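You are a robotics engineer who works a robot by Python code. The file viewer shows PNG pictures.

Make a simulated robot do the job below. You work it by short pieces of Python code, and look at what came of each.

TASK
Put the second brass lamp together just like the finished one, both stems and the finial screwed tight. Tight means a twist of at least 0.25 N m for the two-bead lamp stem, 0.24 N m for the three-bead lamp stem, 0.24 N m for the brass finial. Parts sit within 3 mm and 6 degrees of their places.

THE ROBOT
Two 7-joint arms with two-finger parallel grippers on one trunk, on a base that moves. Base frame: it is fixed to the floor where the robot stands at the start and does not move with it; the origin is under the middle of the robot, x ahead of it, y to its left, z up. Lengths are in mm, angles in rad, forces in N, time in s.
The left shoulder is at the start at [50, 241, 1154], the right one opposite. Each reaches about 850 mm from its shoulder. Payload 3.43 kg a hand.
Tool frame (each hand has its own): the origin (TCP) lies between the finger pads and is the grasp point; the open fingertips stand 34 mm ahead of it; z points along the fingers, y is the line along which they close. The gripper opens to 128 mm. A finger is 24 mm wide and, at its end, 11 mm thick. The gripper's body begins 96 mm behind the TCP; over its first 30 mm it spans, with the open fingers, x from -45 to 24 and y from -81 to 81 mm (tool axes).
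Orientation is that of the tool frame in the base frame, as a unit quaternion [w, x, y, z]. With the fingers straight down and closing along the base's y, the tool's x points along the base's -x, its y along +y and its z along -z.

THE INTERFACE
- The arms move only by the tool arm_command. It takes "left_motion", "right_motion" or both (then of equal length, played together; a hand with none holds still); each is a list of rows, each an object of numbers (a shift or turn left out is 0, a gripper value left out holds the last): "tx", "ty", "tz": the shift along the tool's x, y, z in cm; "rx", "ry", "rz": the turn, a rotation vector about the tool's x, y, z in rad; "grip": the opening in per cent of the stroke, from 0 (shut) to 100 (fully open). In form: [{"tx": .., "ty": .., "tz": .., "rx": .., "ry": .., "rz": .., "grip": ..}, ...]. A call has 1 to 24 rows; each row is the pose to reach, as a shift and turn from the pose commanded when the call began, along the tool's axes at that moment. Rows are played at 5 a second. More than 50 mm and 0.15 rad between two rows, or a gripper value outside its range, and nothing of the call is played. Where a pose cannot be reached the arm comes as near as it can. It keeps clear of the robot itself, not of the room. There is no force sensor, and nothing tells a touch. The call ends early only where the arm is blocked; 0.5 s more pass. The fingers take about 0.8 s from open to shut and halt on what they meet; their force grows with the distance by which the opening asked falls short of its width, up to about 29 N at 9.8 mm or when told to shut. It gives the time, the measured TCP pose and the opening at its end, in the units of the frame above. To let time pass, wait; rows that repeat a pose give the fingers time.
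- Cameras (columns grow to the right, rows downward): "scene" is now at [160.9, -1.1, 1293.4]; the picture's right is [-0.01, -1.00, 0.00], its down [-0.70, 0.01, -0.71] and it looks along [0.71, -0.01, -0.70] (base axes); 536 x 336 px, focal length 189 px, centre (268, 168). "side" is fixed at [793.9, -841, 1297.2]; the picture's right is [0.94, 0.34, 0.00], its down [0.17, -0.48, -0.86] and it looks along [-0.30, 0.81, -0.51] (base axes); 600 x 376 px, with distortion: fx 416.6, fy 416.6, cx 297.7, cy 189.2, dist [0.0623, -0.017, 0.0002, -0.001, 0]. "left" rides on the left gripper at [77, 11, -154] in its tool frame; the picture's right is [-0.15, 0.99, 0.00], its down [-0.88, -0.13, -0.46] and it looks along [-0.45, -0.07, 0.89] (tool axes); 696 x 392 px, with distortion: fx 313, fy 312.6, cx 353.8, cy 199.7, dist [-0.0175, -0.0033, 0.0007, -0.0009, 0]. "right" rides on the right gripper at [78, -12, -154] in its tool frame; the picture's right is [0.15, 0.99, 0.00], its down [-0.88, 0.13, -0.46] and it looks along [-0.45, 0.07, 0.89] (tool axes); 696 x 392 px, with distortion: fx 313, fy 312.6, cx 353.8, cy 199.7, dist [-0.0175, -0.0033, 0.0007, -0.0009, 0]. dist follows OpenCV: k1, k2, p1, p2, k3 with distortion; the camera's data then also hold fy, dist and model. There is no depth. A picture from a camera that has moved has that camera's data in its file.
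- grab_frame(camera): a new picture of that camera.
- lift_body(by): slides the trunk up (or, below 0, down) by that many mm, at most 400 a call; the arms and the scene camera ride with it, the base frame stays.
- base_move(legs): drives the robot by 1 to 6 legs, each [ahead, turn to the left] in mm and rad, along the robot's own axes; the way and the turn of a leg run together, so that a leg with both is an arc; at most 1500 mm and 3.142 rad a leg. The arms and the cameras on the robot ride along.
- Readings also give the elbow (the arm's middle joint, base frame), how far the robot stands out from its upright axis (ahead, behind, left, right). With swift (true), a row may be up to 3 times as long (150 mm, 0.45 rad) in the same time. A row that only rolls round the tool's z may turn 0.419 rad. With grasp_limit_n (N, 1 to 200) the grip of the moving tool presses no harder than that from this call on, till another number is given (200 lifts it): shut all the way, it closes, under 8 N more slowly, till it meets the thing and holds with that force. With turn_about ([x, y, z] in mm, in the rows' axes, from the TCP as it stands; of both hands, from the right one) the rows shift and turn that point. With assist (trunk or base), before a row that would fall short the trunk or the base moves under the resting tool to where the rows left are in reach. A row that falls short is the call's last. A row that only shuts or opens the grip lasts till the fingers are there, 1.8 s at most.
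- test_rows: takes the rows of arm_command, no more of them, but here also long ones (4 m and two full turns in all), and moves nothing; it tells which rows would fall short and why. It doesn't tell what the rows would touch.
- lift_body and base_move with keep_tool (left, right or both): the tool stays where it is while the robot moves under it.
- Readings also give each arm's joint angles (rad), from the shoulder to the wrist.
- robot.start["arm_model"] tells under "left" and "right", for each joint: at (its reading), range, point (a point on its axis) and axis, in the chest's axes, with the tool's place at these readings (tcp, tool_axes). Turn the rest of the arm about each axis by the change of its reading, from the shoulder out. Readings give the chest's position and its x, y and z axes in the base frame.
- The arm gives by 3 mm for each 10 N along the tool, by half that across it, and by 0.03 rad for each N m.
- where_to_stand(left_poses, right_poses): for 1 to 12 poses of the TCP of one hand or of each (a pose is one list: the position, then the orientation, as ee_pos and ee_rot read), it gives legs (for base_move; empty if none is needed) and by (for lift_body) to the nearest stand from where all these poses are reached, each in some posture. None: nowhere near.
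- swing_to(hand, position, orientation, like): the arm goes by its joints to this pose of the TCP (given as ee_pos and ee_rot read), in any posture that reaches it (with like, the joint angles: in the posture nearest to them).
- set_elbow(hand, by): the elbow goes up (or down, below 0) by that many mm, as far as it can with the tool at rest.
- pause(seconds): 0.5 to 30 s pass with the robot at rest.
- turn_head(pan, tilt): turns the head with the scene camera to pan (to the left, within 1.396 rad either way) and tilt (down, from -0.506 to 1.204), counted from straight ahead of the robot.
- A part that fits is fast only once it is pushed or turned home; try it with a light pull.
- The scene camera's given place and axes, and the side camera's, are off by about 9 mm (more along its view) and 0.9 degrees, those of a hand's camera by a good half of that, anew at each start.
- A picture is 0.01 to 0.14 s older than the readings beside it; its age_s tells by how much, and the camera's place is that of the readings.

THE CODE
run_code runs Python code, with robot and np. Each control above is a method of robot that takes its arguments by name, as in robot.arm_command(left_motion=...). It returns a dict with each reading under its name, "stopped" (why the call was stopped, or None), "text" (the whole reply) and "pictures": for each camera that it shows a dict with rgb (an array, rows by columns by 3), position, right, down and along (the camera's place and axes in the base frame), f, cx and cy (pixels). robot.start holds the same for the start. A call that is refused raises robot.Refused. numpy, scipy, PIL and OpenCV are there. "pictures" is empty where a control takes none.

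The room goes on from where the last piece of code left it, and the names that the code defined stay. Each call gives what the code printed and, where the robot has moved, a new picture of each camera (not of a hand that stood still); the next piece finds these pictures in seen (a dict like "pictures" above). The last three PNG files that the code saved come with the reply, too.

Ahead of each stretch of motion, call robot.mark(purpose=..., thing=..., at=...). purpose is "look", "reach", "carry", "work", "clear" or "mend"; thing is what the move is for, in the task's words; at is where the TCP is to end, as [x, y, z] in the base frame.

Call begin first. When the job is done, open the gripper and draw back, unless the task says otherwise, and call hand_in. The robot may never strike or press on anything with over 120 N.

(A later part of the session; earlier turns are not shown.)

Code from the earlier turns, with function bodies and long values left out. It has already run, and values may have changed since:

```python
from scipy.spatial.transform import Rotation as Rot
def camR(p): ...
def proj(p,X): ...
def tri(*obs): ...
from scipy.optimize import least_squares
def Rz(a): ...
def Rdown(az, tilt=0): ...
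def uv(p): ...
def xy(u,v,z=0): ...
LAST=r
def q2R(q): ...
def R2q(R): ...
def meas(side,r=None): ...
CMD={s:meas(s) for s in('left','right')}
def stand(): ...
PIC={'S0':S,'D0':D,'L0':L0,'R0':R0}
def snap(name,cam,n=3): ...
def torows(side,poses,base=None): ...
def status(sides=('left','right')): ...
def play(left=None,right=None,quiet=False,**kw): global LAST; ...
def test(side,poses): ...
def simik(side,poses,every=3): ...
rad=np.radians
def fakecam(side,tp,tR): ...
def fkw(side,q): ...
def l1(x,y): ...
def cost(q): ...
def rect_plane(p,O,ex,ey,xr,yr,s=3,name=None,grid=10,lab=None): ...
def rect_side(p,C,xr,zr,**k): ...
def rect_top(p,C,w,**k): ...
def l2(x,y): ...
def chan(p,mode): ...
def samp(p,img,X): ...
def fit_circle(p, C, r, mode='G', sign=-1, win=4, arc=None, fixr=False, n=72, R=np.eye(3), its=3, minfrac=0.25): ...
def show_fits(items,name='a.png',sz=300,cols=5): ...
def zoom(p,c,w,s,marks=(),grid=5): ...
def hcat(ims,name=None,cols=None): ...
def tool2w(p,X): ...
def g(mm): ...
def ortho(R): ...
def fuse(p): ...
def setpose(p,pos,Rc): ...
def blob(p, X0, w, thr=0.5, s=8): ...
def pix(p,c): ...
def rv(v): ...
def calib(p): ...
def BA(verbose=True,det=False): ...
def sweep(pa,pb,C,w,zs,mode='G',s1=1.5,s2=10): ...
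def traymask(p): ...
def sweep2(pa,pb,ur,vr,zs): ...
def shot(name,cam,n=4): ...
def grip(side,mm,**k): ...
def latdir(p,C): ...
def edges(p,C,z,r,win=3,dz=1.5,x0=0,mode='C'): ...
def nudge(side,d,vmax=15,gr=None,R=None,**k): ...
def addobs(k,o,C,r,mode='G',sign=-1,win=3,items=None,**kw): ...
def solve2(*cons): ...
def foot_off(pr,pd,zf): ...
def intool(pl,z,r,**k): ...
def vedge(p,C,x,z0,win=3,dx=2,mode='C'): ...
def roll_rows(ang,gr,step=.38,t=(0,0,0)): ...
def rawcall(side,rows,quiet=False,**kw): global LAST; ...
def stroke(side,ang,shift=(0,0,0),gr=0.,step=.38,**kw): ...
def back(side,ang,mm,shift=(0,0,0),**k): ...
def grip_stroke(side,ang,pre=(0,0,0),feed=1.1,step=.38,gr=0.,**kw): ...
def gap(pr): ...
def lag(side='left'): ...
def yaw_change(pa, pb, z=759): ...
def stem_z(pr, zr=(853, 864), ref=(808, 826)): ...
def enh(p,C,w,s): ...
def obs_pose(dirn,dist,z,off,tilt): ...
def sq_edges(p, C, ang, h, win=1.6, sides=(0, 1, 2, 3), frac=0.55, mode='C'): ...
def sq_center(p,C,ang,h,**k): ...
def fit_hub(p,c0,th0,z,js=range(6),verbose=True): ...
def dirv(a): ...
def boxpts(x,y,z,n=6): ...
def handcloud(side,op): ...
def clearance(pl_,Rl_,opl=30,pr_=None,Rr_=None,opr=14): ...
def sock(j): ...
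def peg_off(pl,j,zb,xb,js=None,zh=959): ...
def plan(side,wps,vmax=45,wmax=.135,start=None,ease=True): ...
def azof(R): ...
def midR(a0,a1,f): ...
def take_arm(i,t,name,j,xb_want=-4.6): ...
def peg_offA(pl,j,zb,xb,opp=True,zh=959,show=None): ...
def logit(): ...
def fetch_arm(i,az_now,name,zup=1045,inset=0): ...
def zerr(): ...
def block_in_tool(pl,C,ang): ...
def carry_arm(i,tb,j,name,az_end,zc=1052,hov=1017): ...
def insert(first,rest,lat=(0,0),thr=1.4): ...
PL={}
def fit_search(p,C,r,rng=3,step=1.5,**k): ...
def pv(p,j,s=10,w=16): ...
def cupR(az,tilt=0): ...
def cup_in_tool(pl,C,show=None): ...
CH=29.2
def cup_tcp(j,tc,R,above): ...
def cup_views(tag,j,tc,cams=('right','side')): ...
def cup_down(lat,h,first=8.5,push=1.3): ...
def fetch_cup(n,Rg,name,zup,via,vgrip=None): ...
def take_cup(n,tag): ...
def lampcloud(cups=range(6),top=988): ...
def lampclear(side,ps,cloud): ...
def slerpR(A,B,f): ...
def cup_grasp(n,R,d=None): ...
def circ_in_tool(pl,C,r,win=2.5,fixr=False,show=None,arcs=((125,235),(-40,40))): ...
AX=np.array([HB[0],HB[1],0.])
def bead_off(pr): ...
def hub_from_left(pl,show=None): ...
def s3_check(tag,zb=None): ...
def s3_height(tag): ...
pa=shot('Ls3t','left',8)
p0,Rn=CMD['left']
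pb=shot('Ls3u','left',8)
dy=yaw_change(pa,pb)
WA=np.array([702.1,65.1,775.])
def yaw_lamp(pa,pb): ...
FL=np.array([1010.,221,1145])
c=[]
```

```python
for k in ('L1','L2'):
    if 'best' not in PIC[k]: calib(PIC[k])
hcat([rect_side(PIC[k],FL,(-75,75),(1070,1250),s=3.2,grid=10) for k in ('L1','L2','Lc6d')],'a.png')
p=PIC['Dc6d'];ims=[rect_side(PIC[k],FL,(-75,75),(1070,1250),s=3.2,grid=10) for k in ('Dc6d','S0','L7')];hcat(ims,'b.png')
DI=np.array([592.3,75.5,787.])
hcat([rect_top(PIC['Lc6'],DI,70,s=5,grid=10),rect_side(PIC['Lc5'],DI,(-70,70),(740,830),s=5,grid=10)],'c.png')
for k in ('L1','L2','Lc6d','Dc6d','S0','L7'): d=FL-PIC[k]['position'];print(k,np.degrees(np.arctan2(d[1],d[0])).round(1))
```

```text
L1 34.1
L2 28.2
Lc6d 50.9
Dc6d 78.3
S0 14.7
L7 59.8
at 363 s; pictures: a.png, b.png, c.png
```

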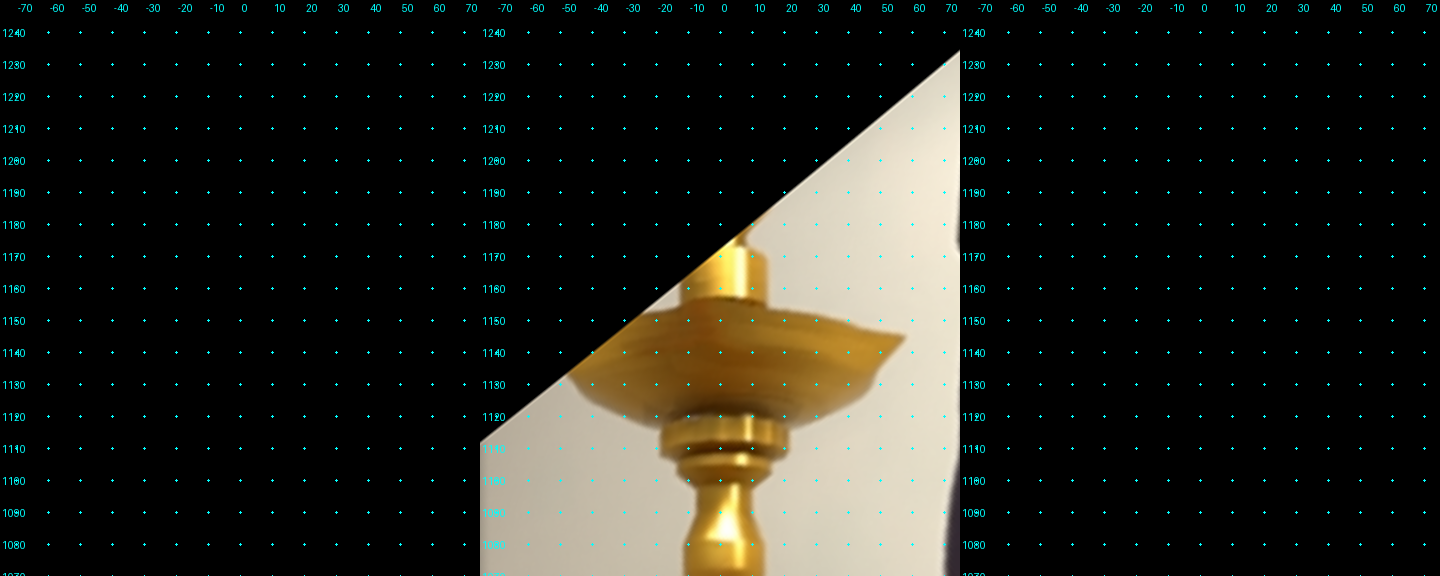

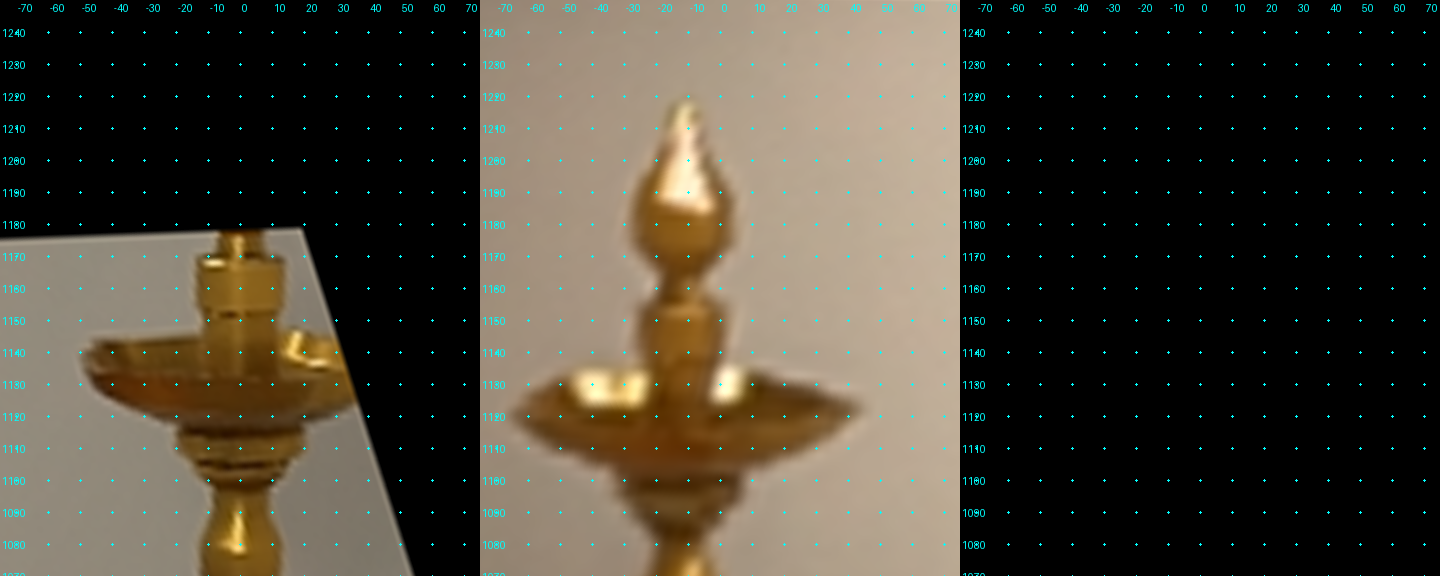

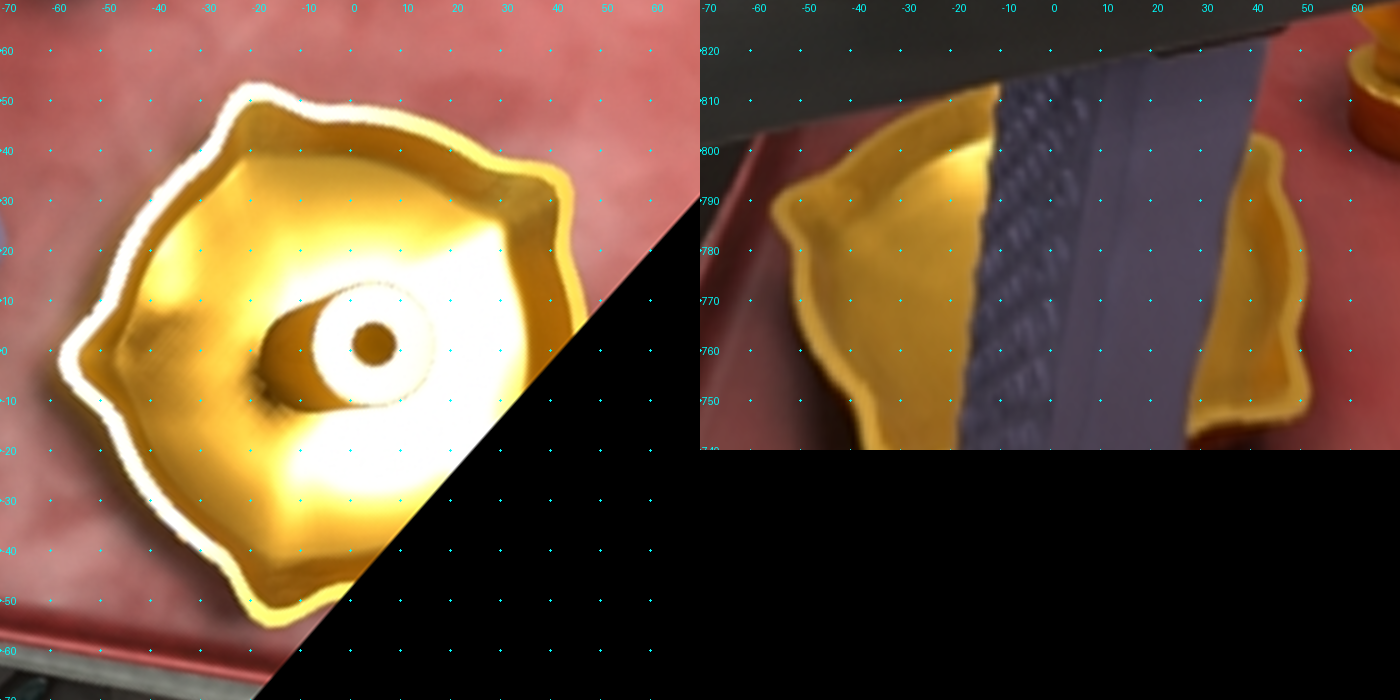

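```python
ob=[]
for k in ('Lc6','Lc2','Lc5','Ls3s'):
    f=fit_search(PIC[k],[702.2,65.5,777],4.3,rng=1.5,step=1.5);ob.append((PIC[k],*f['px']));print(k,f['C'].round(1),f['n'])
WH,e=tri(*ob);print('hole',WH.round(2),e)
def scallop(p,C,r=20,n=12,arc=None):
    th=np.radians(np.arange(0,360,2.)) if arc is None else np.concatenate([np.radians(np.arange(a,b,2.)) for a,b in arc]);d=np.linspace(-2.5,2.5,51)
    X=np.array(C)+np.c_[np.cos(th),np.sin(th),0*th][:,None,:]*(r+d)[None,:,None]
    gq=np.sqrt(sum(np.gradient(samp(p,p['rgb'][...,k].astype(np.float32),X)[0],axis=1)**2 for k in range(3)));rr=r+d[gq.argmax(1)]
    A=np.c_[np.ones_like(th),np.cos(th),np.sin(th),np.cos(n*th),np.sin(n*th)]
    s=least_squares(lambda x:A@x-rr,[r,0,0,0,0],loss='cauchy',f_scale=.3).x
    print('r',s[0].round(2),'c',s[1:3].round(2),'amp',np.hypot(s[3],s[4]).round(2),'peak',(np.degrees(np.arctan2(s[4],s[3]))/n).round(1));return s
for k in ('Lc6','Lc5','Ls3s'): scallop(PIC[k],WH*[1,1,0]+[0,0,771.8])
p0,Rn=CMD['left'];print(np.degrees(azof(Rn)))
RW=Rdown(rad(77));tg=WH*[1,1,0]+[0,0,800.3]
ps=plan('left',[(p0+[0,0,30],None,None,25),(p0*[1,1,0]+[0,0,1212],None,None),(xy(672,-120,1200),midR(-54,77,.25),None),(xy(678,110,960),midR(-54,77,.9),g(54)),(tg+[0,0,75],RW,None),(tg+[0,0,22],None,None,28),(tg+[0,0,4],None,None,9)])
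test('left',ps);simik('left',ps,3)
```

```text
Lc6 [701.3  65.3 777. ] 48
Lc2 [701.5  64.7 777. ] 48
Lc5 [701.2  65.1 777. ] 48
Ls3s [702.2  65.3 777. ] 48
hole [701.6  65.2 776.8] [0.2, 0.3, 0.3, 0.6]
r 20.18 c [ 0.9 -0.8] amp 0.45 peak 2.7
r 20.19 c [1.1 2.2] amp 0.17 peak 1.1
r 20.24 c [1.1 1.8] amp 0.29 peak 1.0
-54.47889756541157
27 rows; every row is in reach
0 [ 670 -242] 1115 0.0 [ 1.82  0.33 -1.45  1.35 -1.38  1.81 -2.3 ] [666  48] 1276
3 [ 670 -230] 1210 0.0 [ 1.98  0.28 -1.39  1.18 -1.3   1.97 -2.3 ] [647  43] 1323
6 [ 671 -147] 1202 0.0 [ 1.98  0.55 -1.39  1.51 -1.22  1.98 -1.85] [667 126] 1313
9 [673 -79] 1157 0.0 [ 1.93  0.81 -1.4   1.79 -1.22  1.92 -1.45] [670 200] 1284
12 [674 -18] 1094 0.0 [ 1.84  1.06 -1.44  2.02 -1.29  1.83 -1.12] [654 269] 1247
15 [676  41] 1031 0.0 [ 1.73  1.31 -1.51  2.17 -1.41  1.73 -0.86] [617 332] 1218
18 [677 102] 968 0.0 [ 1.62  1.54 -1.61  2.24 -1.56  1.58 -0.64] [567 381] 1201
21 [680 183] 874 0.0 [ 1.47  1.75 -1.81  2.17 -1.75  1.28 -0.62] [511 416] 1199
24 [680 183] 812 0.0 [ 1.37  1.66 -1.94  2.09 -1.86  1.08 -0.56] [535 403] 1195
26 [680 183] 804 0.0 [ 1.36  1.64 -1.95  2.07 -1.87  1.05 -0.56] [540 400] 1194
at 363 s; pictures: scene, side
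```

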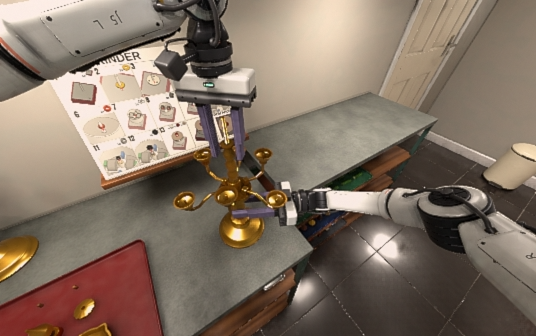

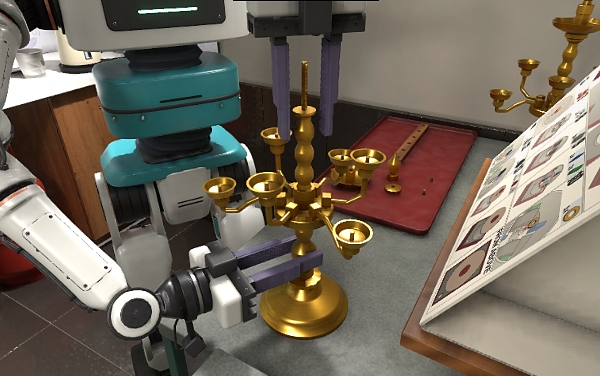

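```python
p0,Rn=CMD['left']
robot.mark(purpose='clear',thing='three-bead lamp stem',at=(p0+48*dirv(rad(125.5))+[0,0,10]).tolist())
grip('right',52,quiet=True)
robot.mark(purpose='reach',thing='small scalloped ring',at=tg.tolist())
ps=plan('left',[(p0+48*dirv(rad(125.5))+[0,0,10],None,None,24),(xy(650,-110,1105),midR(-54.5,77,.22),None),(xy(674,105,955),midR(-54.5,77,.9),g(54)),(tg+[0,0,75],RW,None),(tg+[0,0,22],None,None,28),(tg+[0,0,3],None,None,9)])
test('left',ps);cl=lampcloud();c_=lampclear('left',ps,cl);print(c_)
if min(c_)>20:
    play(left=ps)
    pl=shot('Lw','left');tw,f=circ_in_tool(pl,WH,4.3,win=2,fixr=True,arcs=((0,360),),show='a.png')
```

```text
note None ["right joints allow a turn about the tool's z of: [5.411, -0.698]"]
26 rows; every row is in reach
[40, 39, 39, 36, 34, 42, 52, 61, 48, 39, 38, 48, 66, 87, 107, 130, 143, 140, 142, 156, 177, 177, 177, 177, 177, 177]
note None ["left joints allow a turn about the tool's z of: [1.92, -4.014]"]
note None ["left joints allow a turn about the tool's z of: [2.443, -3.491]"]
left pos [700.9  66.2 804.6] uv [679.4 184.5] err [-0.7  1.   1.3] rerr [-0.001  0.002 -0.001] open 53.4 q [1.309, 1.653, -1.887, 2.08, -1.855, 1.063, -0.565] elb [537. 402.] 1192.3
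t 369.8 chest [197.6, -76.3, 1194.8] base [198.0, -79.5, -0.735]
circle [700.8  65.2 776.8] 4.3 90 90 in tool [ 0.4  0.  27.6]
at 370 s; pictures: scene, right, left, side, a.png
```

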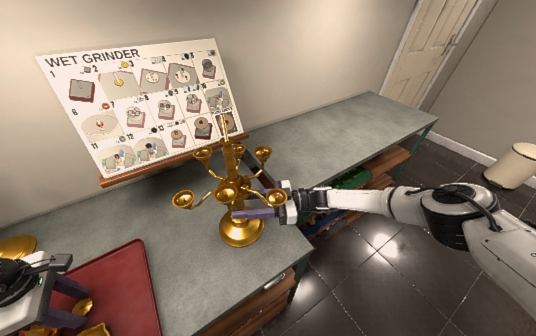

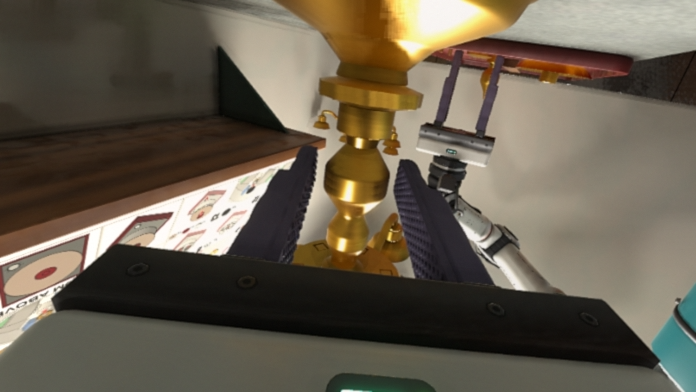

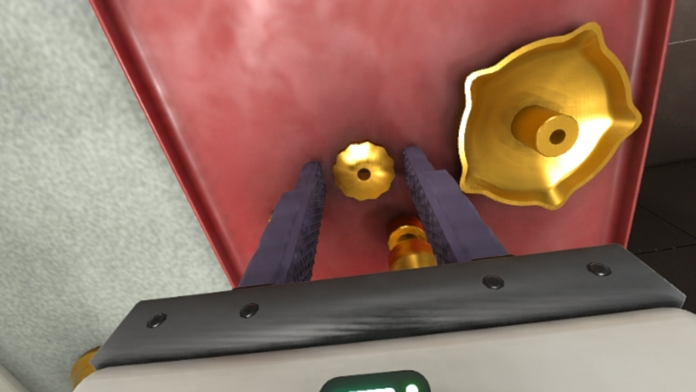

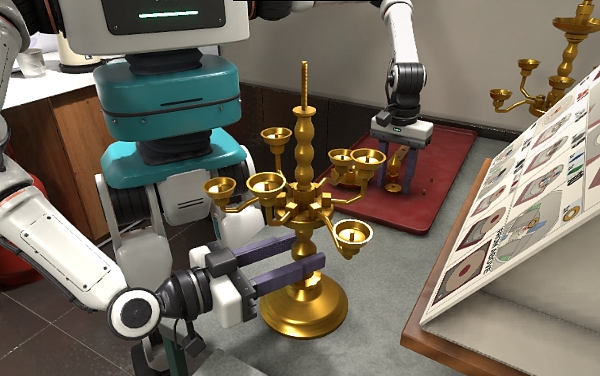

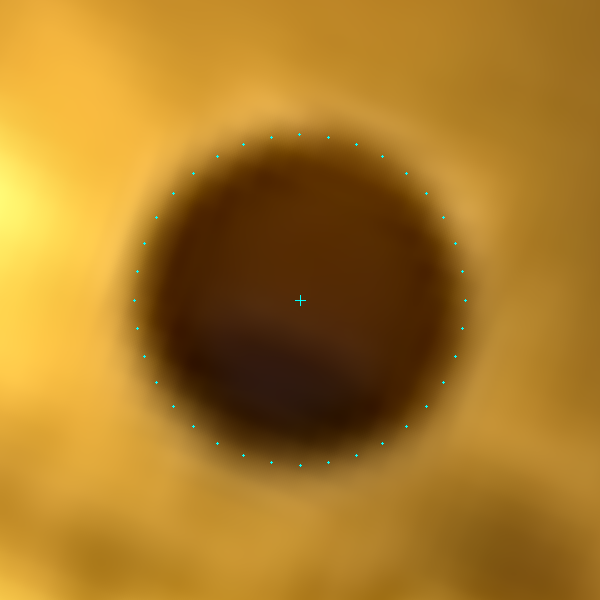

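```python
p0,Rn=CMD['left']
play(left=[(p0+[0,0,-2.5],Rn,g(50)),(p0+[0,0,-4.1],Rn,g(47)),(p0+[0,0,-4.1],Rn,0.)])
pl=shot('Lwg','left');tw,f=circ_in_tool(pl,WH,4.3,win=2,fixr=True,arcs=((0,360),));scallop(pl,f['C']*[1,1,0]+[0,0,773.4],arc=[(257-60,257+60),(77-50,77+50)])
# stud height from the side camera
pd=shot('Dw','side');hcat([rect_side(pd,AX,(-35,35),(1085,1180),s=8,grid=5)],'a.png')
for z,r in [(1150,3.9),(1130,3.9),(1105.5,15),(1077,12.8),(1012,12.8)]: print(z,np.round(edges(pd,AX,z,r,win=2.5,dz=3 if r<5 else 1),2))
```

```text
note None ["left joints allow a turn about the tool's z of: [2.443, -3.491]"]
left pos [700.5  66.2 798.8] uv [679.  184.5] err [-1.1  1.  -0.4] rerr [-0.001  0.002 -0.001] open 38.7 q [1.299, 1.646, -1.894, 2.073, -1.864, 1.047, -0.559] elb [537. 401.] 1189.6
t 371.3 chest [197.7, -76.4, 1194.8] base [198.0, -79.5, -0.735]
circle [700.5  65.2 776.8] 4.3 90 90 in tool [ 0.9 -0.  21.9]
r 20.1 c [0.  0.2] amp 0.52 peak 2.4
1150 [-0.4  2.5]
1130 [0.6 3.2]
1105.5 [ 0.6 14.9]
1077 [ 0.3 13.2]
1012 [ 0.8 13.4]
at 371 s; pictures: scene, left, side, a.png
```

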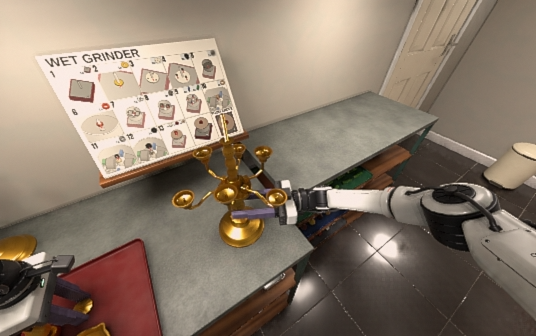

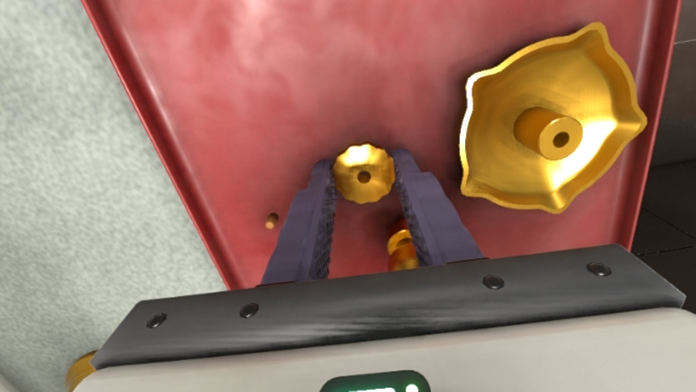

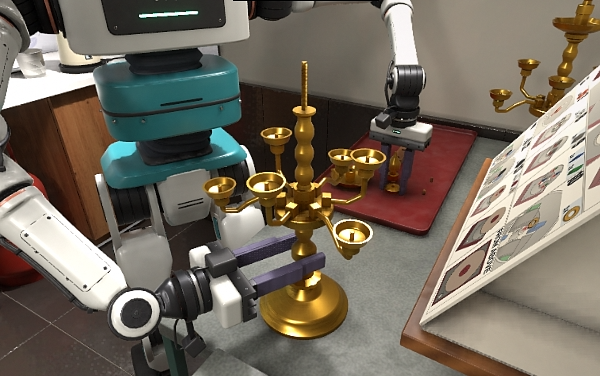

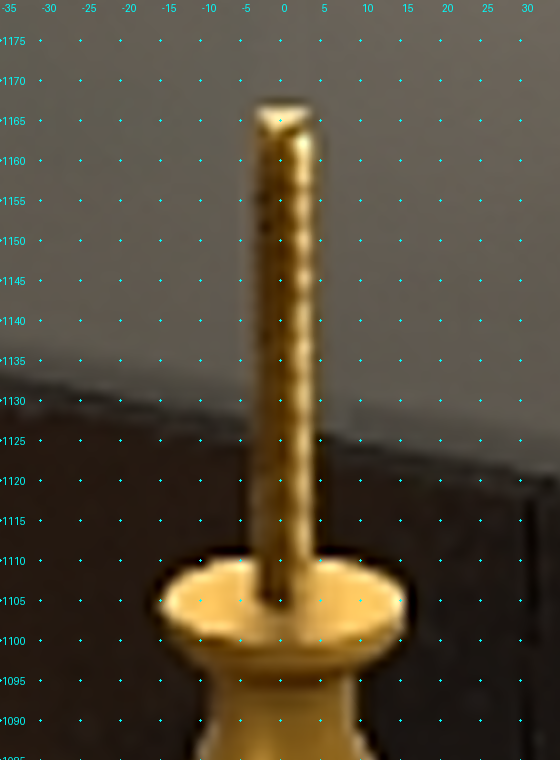

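```python
SX=np.array([618.9,-353.5,0]);p0,Rn=CMD['left'];RW2=Rdown(rad(33))
tg=SX+[0,0,1170+35.7]-RW2@np.array([tw[0],0,0])
robot.mark(purpose='carry',thing='small scalloped ring onto the stud',at=(tg-[0,0,65]).tolist())
ps=plan('left',[(p0+[0,0,20],None,None,12),(p0+[0,0,60],None,None,35),(xy(678,90,985),midR(77,33,.3),None),(xy(672,-130,1205),midR(77,33,.9),None),(tg+[0,0,14],RW2,None,36),(tg+[0,0,6],None,None,8),(tg,None,None,3.5)],vmax=44)
test('left',ps);simik('left',ps,4);print(lampclear('left',ps,lampcloud(top=1166)))
```

```text
21 rows; every row is in reach
0 [680 183] 805 0.0 [ 1.31  1.65 -1.88  2.09 -1.86  1.07 -0.56] [538 402] 1190
4 [679 140] 917 0.0 [ 1.49  1.66 -1.65  2.24 -1.66  1.44 -0.59] [537 402] 1194
8 [676  26] 1048 0.0 [ 1.74  1.24 -1.44  2.14 -1.37  1.78 -0.51] [630 315] 1216
12 [672 -96] 1171 0.0 [ 1.94  0.73 -1.37  1.71 -1.21  1.97 -0.61] [672 178] 1285
16 [ 670 -233] 1218 0.0 [ 2.04  0.26 -1.46  1.13 -1.24  1.96 -0.86] [639  40] 1334
20 [ 670 -242] 1205 0.0 [ 2.02  0.24 -1.47  1.12 -1.25  1.94 -0.86] [640  34] 1328
[177, 177, 177, 161, 146, 144, 155, 139, 110, 94, 97, 117, 123, 92, 57, 25, 18, 13, 9, 6, 5]
at 371 s; pictures: scene, side
```

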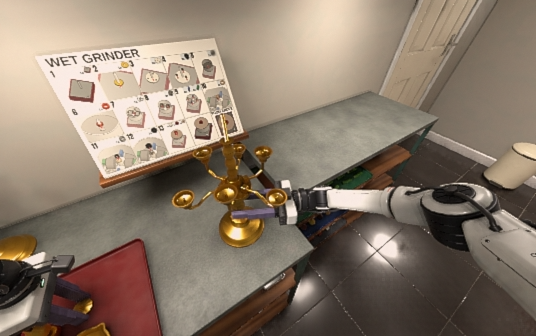

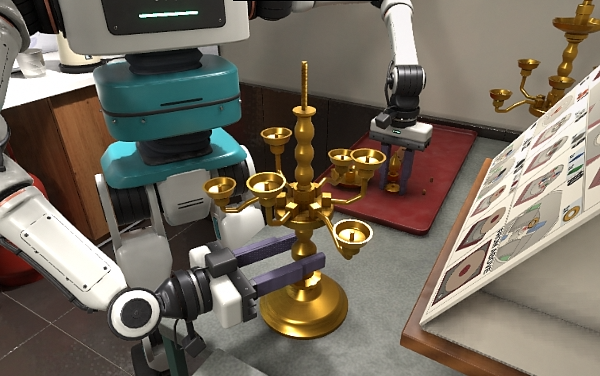

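```python
play(left=ps)
def w_check(tag,zt=21.9):
    pl=shot('L'+tag,'left');pd=shot('D'+tag,'side');tp,tR=pl['best'];az=np.degrees(azof(tR))
    t,f=circ_in_tool(pl,tp+tR@[tw[0],0,zt],4.3,win=1.5,fixr=True,arcs=((0,360),))
    ff=fit_circle(pl,SX+[0,0,1105],15,'C',win=2.5,arc=[(az+180-80,az+180+80)],fixr=True,n=120)
    print('ring-SX',(f['C']-SX).round(2),'flange-SX',(ff['C']-SX).round(2),ff['n'],ff['tot']);hub_from_left(pl)
    zb=tp[2]-35.7
    print('D ring',np.round(edges(pd,SX,zb+5,20.3,win=3,dz=2),2),'stud',np.round(edges(pd,SX,1118,3.9,win=2,dz=4),2),'flange',np.round(edges(pd,SX,1105,15,win=2,dz=1),2))
    hcat([rect_side(pd,SX,(-40,40),(1095,1195),s=7,grid=5),rect_top(pl,SX+[0,0,1105],50,s=7,grid=5)],'a.png');return pl,pd
pl,pd=w_check('wh');status(('right',))
```

```text
note None ["left joints allow a turn about the tool's z of: [2.094, -4.189]"]
left pos [ 619.5 -351.  1205.2] uv [ 670.2 -240.4] err [-0.1  2.  -0.5] rerr [-0.002  0.001  0.004] open 38.7 q [2.107, 0.251, -1.634, 1.136, -1.119, 1.847, -0.892] elb [632.  44.] 1350.5
t 375.8 chest [197.8, -76.4, 1195.1] base [197.9, -79.5, -0.735]
circle [ 618.8 -352.2 1182.6] 4.3 75 90 in tool [ 1.  -0.  21.9]
ring-SX [  -0.1    1.3 1182.6] flange-SX [  -0.3    0.  1105. ] 46 54
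 cup 2 [-0.7  1.   0. ] 72
 cup 4 [-0.5 -0.5  0. ] 52
 cup 5 [ 0.8 -1.   0. ] 37
 hub [1.  0.3 0. ] 42 67
D ring [ 0.3 20.4] stud [-0.6  3.9] flange [ 0.  14.9]
right pos [ 606.7 -367.8  873.8] uv [ 660.5 -259.2] err [-0.4 -1.4  0.2] rerr [ 0.001  0.003 -0.002] open 52.0 q [1.199, 0.278, -2.093, 0.913, -2.644, -1.077, -2.37] elb [ 319. -480.] 1076.0
t 375.8 chest [197.8, -76.4, 1195.1] base [197.9, -79.5, -0.735]
at 376 s; pictures: scene, left, side, a.png
```

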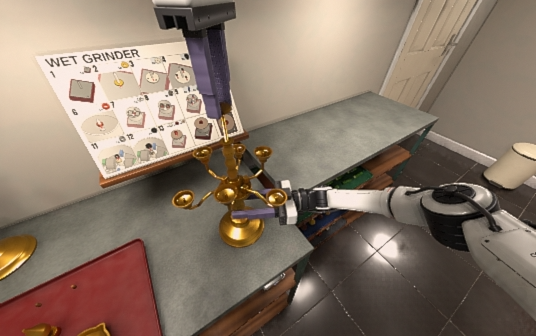

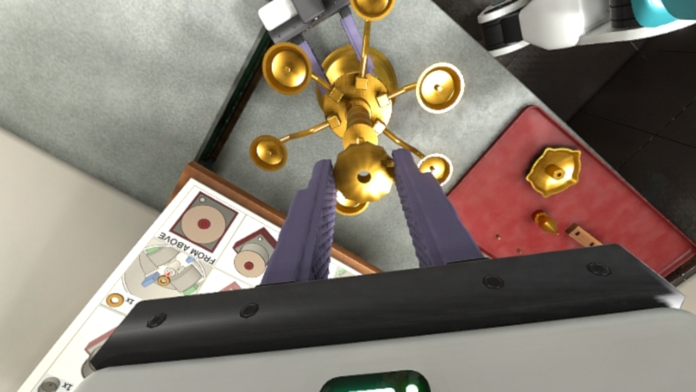

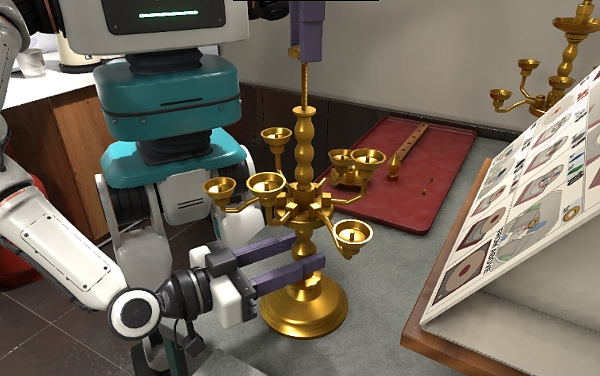

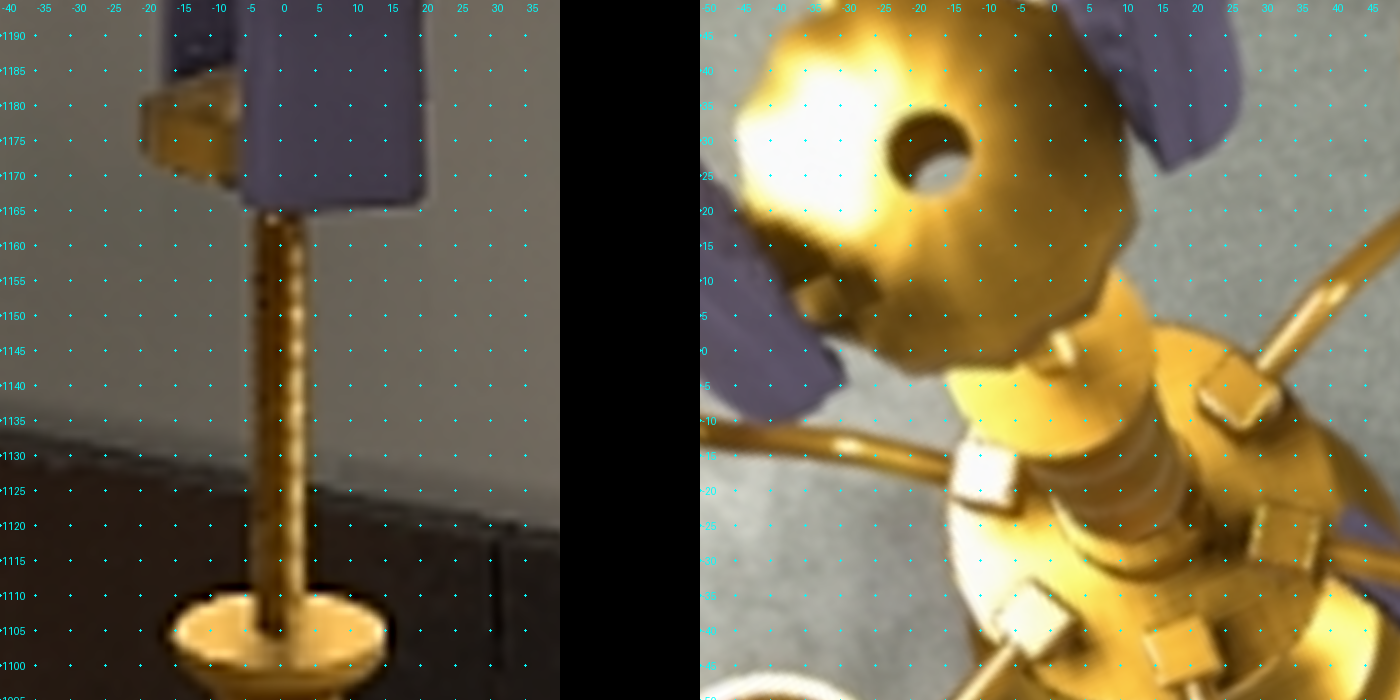

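```python
nudge('left',[-0.1,-0.75,-1.6],vmax=1.3)
pl,pd=w_check('wi')
```

```text
note None ["left joints allow a turn about the tool's z of: [2.094, -4.189]"]
left pos [ 620.1 -352.9 1204.1] uv [ 671.1 -242.2] err [ 0.6  0.9 -0. ] rerr [-0.002  0.001  0.004] open 38.7 q [2.105, 0.248, -1.635, 1.131, -1.121, 1.847, -0.895] elb [631.  43.] 1348.4
t 376.5 chest [197.7, -76.4, 1195.1] base [198.0, -79.5, -0.735]
circle [ 619.4 -353.6 1181.7] 4.3 74 90 in tool [ 1.  -0.  21.9]
ring-SX [   0.5   -0.1 1181.7] flange-SX [  -0.5   -0.7 1105. ] 47 54
 cup 2 [-0.9  0.2  0. ] 72
 cup 4 [-1.  -1.4  0. ] 53
 cup 5 [ 0.2 -1.8  0. ] 38
 hub [ 0.7 -0.6  0. ] 40 67
D ring [ 0.8 20.4] stud [-0.6  3.9] flange [ 0.  14.9]
at 377 s; pictures: scene, side, a.png
```

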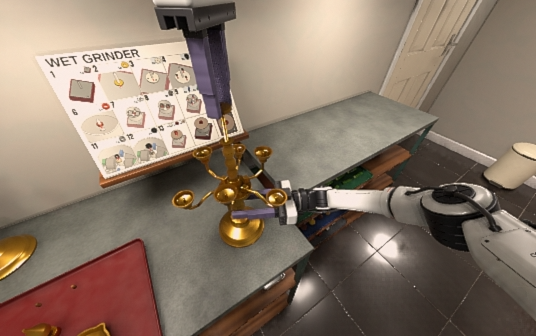

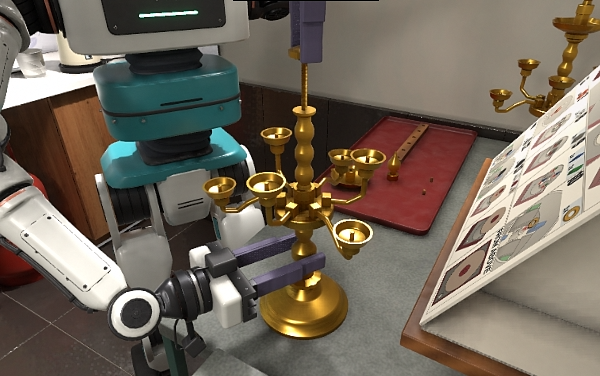

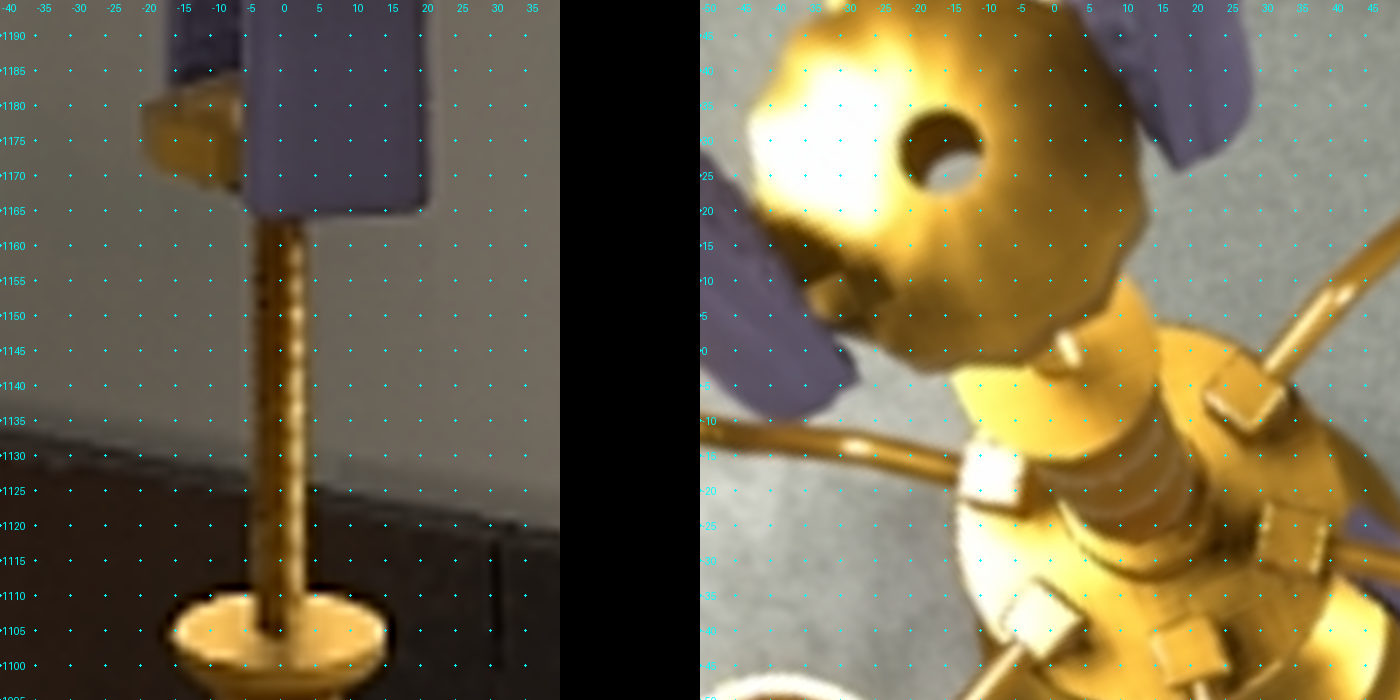

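```python
p0,Rn=CMD['left'];z0=zerr();l=np.array([-0.55,-0.3,0])
play(left=[(p0+l+[0,0,dz],Rn,0.) for dz in (-.6,-1.8,-3.6,-5.8,-8,-9.5)]);print(z0,zerr())
pl,pd=w_check('wj')
```

```text
note None ["left joints allow a turn about the tool's z of: [2.094, -4.189]"]
left pos [ 618.4 -354.5 1194.3] uv [ 669.7 -244.1] err [-0.6 -0.4 -0.3] rerr [-0.002 -0.001  0.004] open 38.7 q [2.093, 0.255, -1.639, 1.157, -1.127, 1.829, -0.883] elb [635.  45.] 1346.2
t 377.9 chest [197.7, -76.3, 1195.1] base [198.0, -79.4, -0.735]
-2.2737367544323206e-13 -0.3000000000001819
circle [ 618.4 -354.5 1172.8] 4.3 90 90 in tool [ 0.9 -0.  21.9]
ring-SX [  -0.5   -1.  1172.8] flange-SX [  -0.4   -0.7 1105. ] 42 54
 cup 2 [-0.8  0.2  0. ] 71
 cup 4 [-0.8 -1.3  0. ] 50
 cup 5 [ 0.6 -1.8  0. ] 39
 hub [ 0.9 -0.6  0. ] 47 67
D ring [ 0.5 19.4] stud [-0.6  3.9] flange [ 0.  14.9]
at 378 s; pictures: scene, left, side, a.png
```

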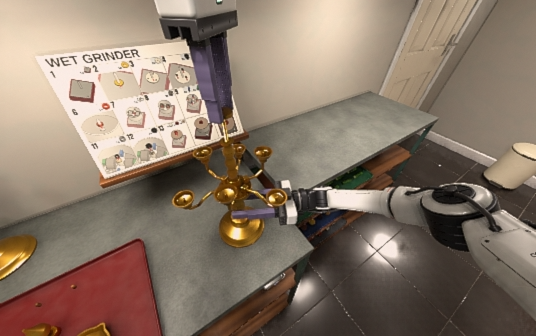

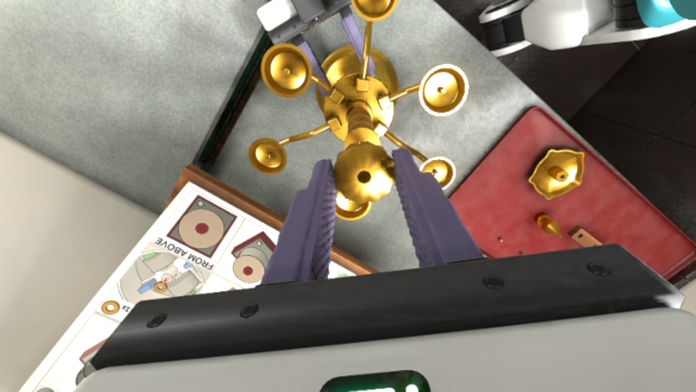

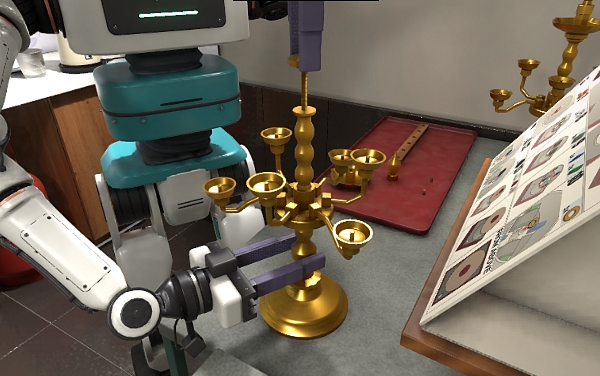

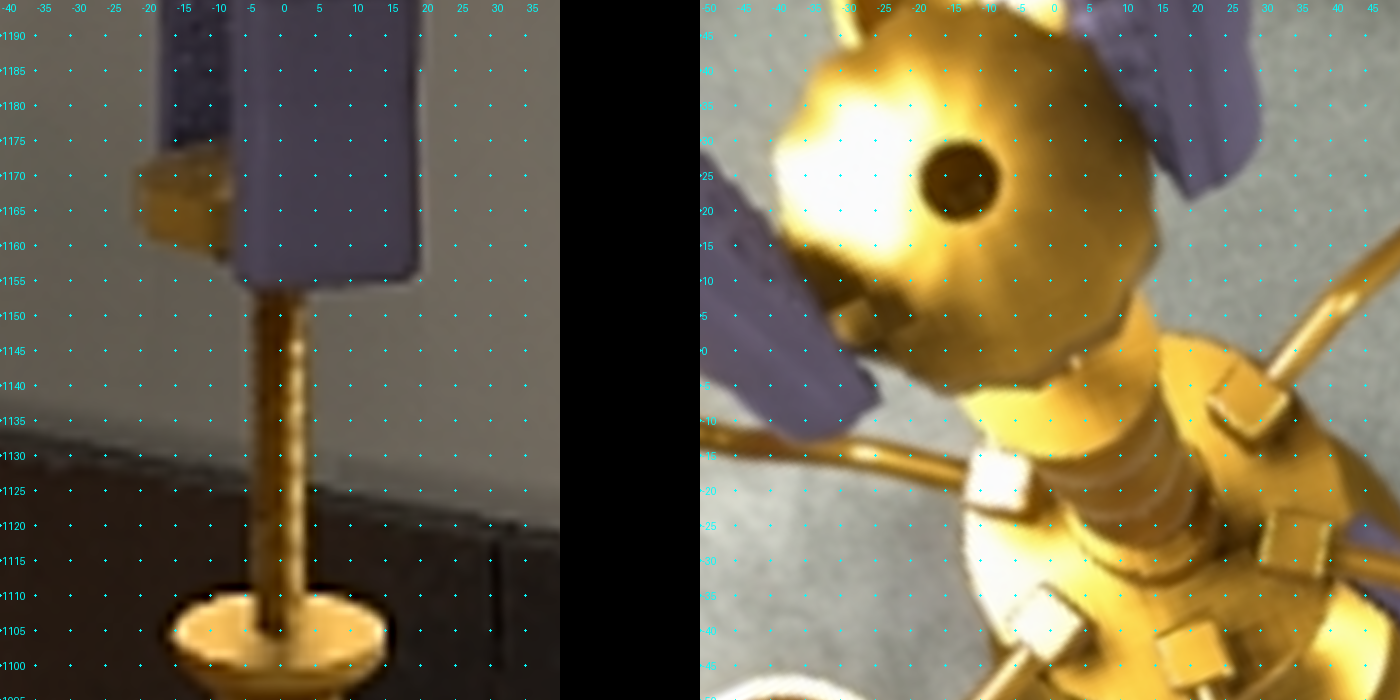

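```python
nudge('left',[0.1,0.1,-24],vmax=7);print(zerr())
if zerr()<2:
    dz=LAST['left_ee_pos'][2]-1140.7
    p0,Rn=CMD['left'];play(left=plan('left',[(p0+[0,0,-dz+5],None,None,8),(p0+[0,0,-dz-.6],None,None,3)]));print(zerr())
pl,pd=w_check('wk')
```

```text
note None ["left joints allow a turn about the tool's z of: [2.094, -4.189]"]
left pos [ 619.2 -353.  1170.2] uv [ 670.2 -242.5] err [ 0.1  1.  -0.4] rerr [-0.002  0.001  0.004] open 38.7 q [2.07, 0.283, -1.676, 1.227, -1.127, 1.765, -0.862] elb [639.  51.] 1338.1
t 379.1 chest [196.6, -76.6, 1195.7] base [197.9, -79.5, -0.735]
-0.40000000000009095
note None ["left joints allow a turn about the tool's z of: [2.094, -4.189]"]
left pos [ 618.6 -353.3 1139.6] uv [ 669.7 -242.9] err [-0.5  0.7 -0.9] rerr [-0.002  0.001  0.004] open 38.7 q [2.026, 0.307, -1.689, 1.299, -1.157, 1.707, -0.831] elb [647.  54.] 1327.4
t 380.8 chest [196.6, -76.5, 1195.7] base [198.0, -79.4, -0.735]
-0.9000000000003183
circle [ 617.2 -354.  1118.4] 4.3 47 90 in tool [ 0.8  0.2 21.9]
ring-SX [  -1.7   -0.5 1118.4] flange-SX [   0.8   -0.8 1105. ] 20 54
 cup 2 [-1.9  0.6  0. ] 72
 cup 4 [-1.4 -1.1  0. ] 54
 cup 5 [-0.1 -1.5  0. ] 42
 hub [-0.5 -0.5  0. ] 38 67
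D ring [-0.8 21.4] stud [-1.2  3.1] flange [ 0. 17.]
at 381 s; pictures: scene, left, side, a.png
```

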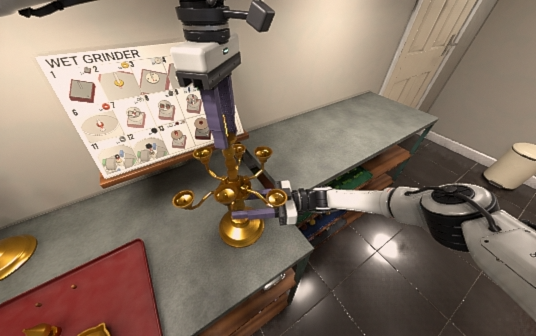

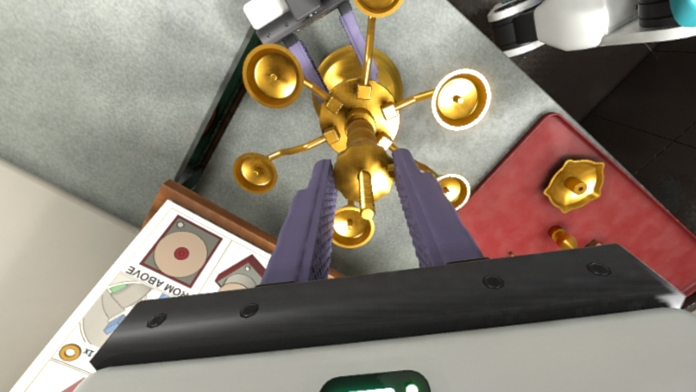

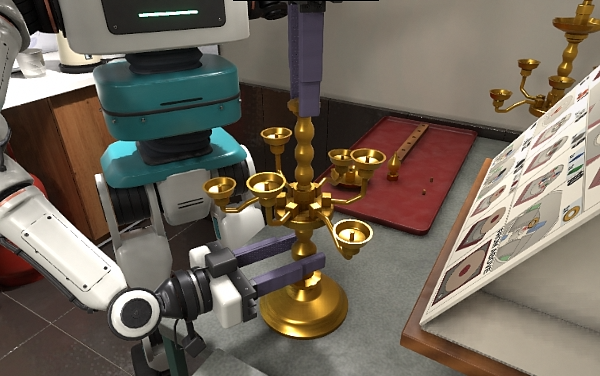

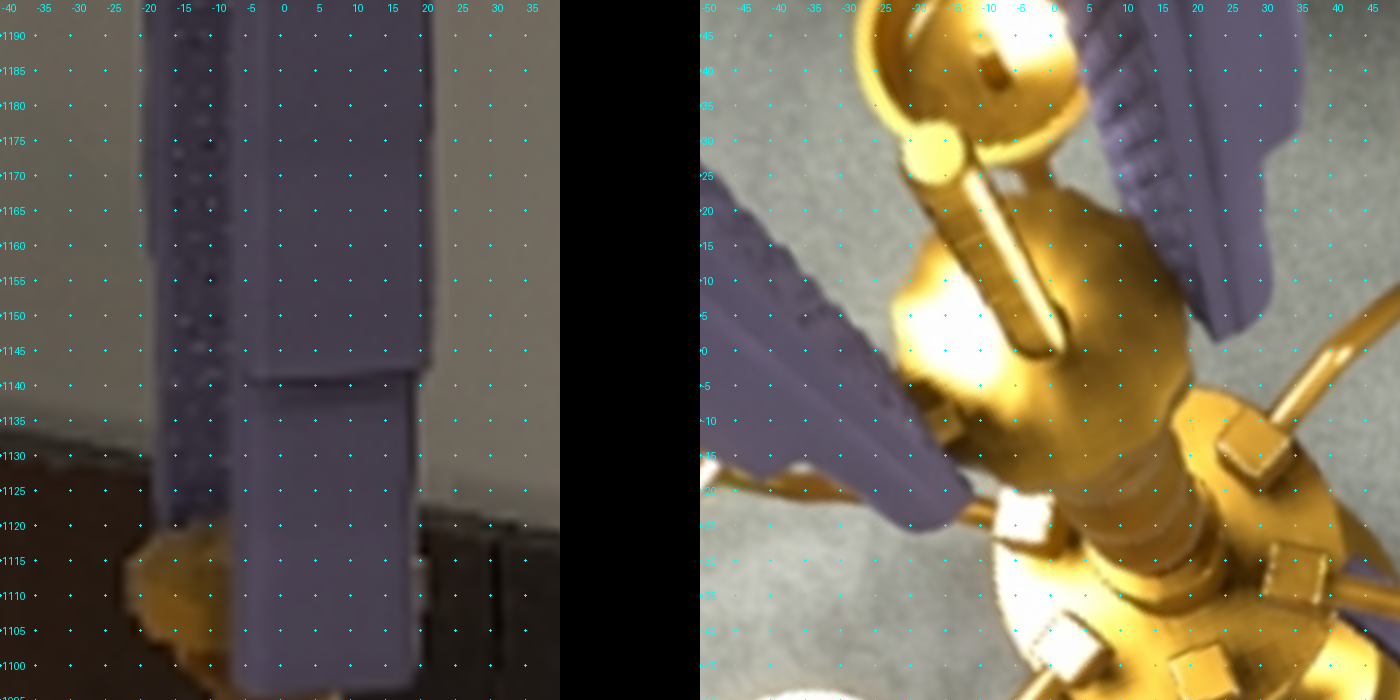

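```python
ob=[]
for k in ('Lc6','Lw','Lwg','Lc6g'):
    f=fit_search(PIC[k],[592.3,75.5,797.2],4.3,rng=1.5,step=1.5);ob.append((PIC[k],*f['px']));f2=fit_circle(PIC[k],f['C'],12.3,'C',win=1.5);print(k,f['C'].round(1),f['n'],round(f2['r'],2))
DH,e=tri(*ob);print('boss hole',DH.round(2),e)
hcat([rect_side(PIC['Lwg'],DH,(-65,65),(740,840),s=6,grid=10),rect_top(PIC['Lwg'],DH*[1,1,0]+[0,0,785],65,s=5,grid=10)],'a.png')
p0,Rn=CMD['left'];q0=np.array(LAST['left_joint angles'])
for az,tl in [(60,0),(90,0),(130,12),(160,10),(181,10),(1,-10),(30,-12),(45,-14)]:
    Rg=cupR(az,tl);tg=DH-Rg@[0,0,19]
    ps=plan('left',[(p0+45*dirv(rad(33))+[0,0,5],None,None),(xy(680,-60,1100),slerpR(Rn,Rg,.4),None),(xy(625,130,920),Rg,None),(tg+[0,0,40],Rg,None),(tg,None,None,20)])
    print(az,tl);test('left',ps);simik('left',ps[:-1]+[ps[-1]],len(ps)-4)
```

```text
Lc6 [592.4  75.3 797.2] 48 11.73
Lw [590.9  75.7 797.2] 48 11.94
Lwg [592.1  75.8 797.2] 48 11.93
Lc6g [592.4  75.3 797.2] 48 11.74
boss hole [592.1  75.5 798. ] [0.2, 0.8, 0.3, 0.3]
60 0
17 rows; left hand would fall short: row 14 (row 14: joint 4 at its end (1 is at the shoulder); short by 10.0 mm and 0.0 rad; another posture of the arm reaches the last pose; with assist the robot looks for a place from which the rows are in reach)
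0 [ 685 -229] 1142 0.0 [ 2.03  0.35 -1.7   1.29 -1.16  1.72 -0.88] [650  64] 1326
13 [570 175] 854 8.3 [ 0.7   1.88 -1.36  2.48 -1.92  1.01 -0.63] [501 413] 1255
16 [570 175] 816 0.0 [ 0.21  1.82 -1.07  2.45 -2.14  0.86 -0.42] [538 394] 1256
90 0
17 rows; left hand would fall short: row 14 (row 14: joint 4 at its end (1 is at the shoulder); short by 10.0 mm and 0.0 rad; another posture of the arm reaches the last pose; with assist the robot looks for a place from which the rows are in reach)
0 [ 685 -229] 1142 0.0 [ 2.03  0.35 -1.7   1.29 -1.16  1.72 -0.88] [650  64] 1326
13 [570 175] 854 8.3 [ 0.78  1.87 -1.43  2.48 -1.92  1.03 -0.12] [497 416] 1249
16 [570 175] 816 0.0 [ 0.32  1.81 -1.16  2.45 -2.14  0.89  0.08] [533 398] 1250
130 12
20 rows; every row is in reach
0 [ 685 -228] 1142 0.0 [ 2.03  0.35 -1.7   1.29 -1.16  1.72 -0.88] [650  65] 1326
16 [573 172] 854 0.0 [ 1.69  1.72 -2.17  2.4  -1.83  1.44  0.58] [519 411] 1181
19 [573 172] 816 0.0 [ 1.63  1.64 -2.26  2.33 -1.91  1.3   0.62] [540 399] 1182
160 10
24 rows; every row is in reach
0 [ 685 -228] 1142 0.0 [ 2.03  0.35 -1.7   1.29 -1.16  1.72 -0.88] [650  65] 1326
20 [573 174] 854 0.0 [ 1.69  1.83 -2.14  2.39 -1.78  1.39  0.97] [488 425] 1177
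23 [573 174] 816 0.0 [ 1.64  1.75 -2.25  2.32 -1.87  1.24  1.  ] [508 416] 1180
181 10
26 rows; every row is in reach
0 [ 686 -228] 1142 0.0 [ 2.03  0.35 -1.7   1.29 -1.16  1.72 -0.88] [651  65] 1326
22 [573 175] 856 0.0 [ 1.69  1.9  -2.13  2.38 -1.75  1.35  1.25] [467 431] 1174
25 [573 175] 816 0.0 [ 1.65  1.82 -2.25  2.31 -1.84  1.2   1.28] [489 424] 1178
1 -10
17 rows; every row is in reach
0 [ 685 -229] 1142 0.0 [ 2.03  0.35 -1.7   1.29 -1.16  1.72 -0.88] [650  64] 1326
13 [573 175] 854 0.0 [ 1.68  1.89 -2.12  2.38 -1.76  1.34 -1.89] [469 431] 1176
16 [573 175] 816 0.0 [ 1.64  1.82 -2.24  2.31 -1.84  1.2  -1.86] [490 424] 1179
30 -12
17 rows; every row is in reach
0 [ 685 -229] 1142 0.0 [ 2.03  0.35 -1.7   1.29 -1.16  1.72 -0.88] [650  64] 1326
13 [573 177] 854 0.0 [ 1.68  2.   -2.12  2.36 -1.71  1.28 -1.52] [438 439] 1173
16 [573 177] 816 0.0 [ 1.66  1.93 -2.25  2.3  -1.79  1.14 -1.5 ] [458 434] 1174
45 -14
17 rows; every row is in reach
0 [ 685 -229] 1142 0.0 [ 2.03  0.35 -1.7   1.29 -1.16  1.72 -0.88] [650  64] 1326
13 [573 178] 854 0.0 [ 1.68  2.07 -2.12  2.36 -1.69  1.23 -1.34] [417 442] 1170
16 [573 178] 816 0.0 [ 1.68  2.   -2.26  2.29 -1.77  1.1  -1.33] [436 439] 1170
at 381 s; pictures: scene, side, a.png
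```

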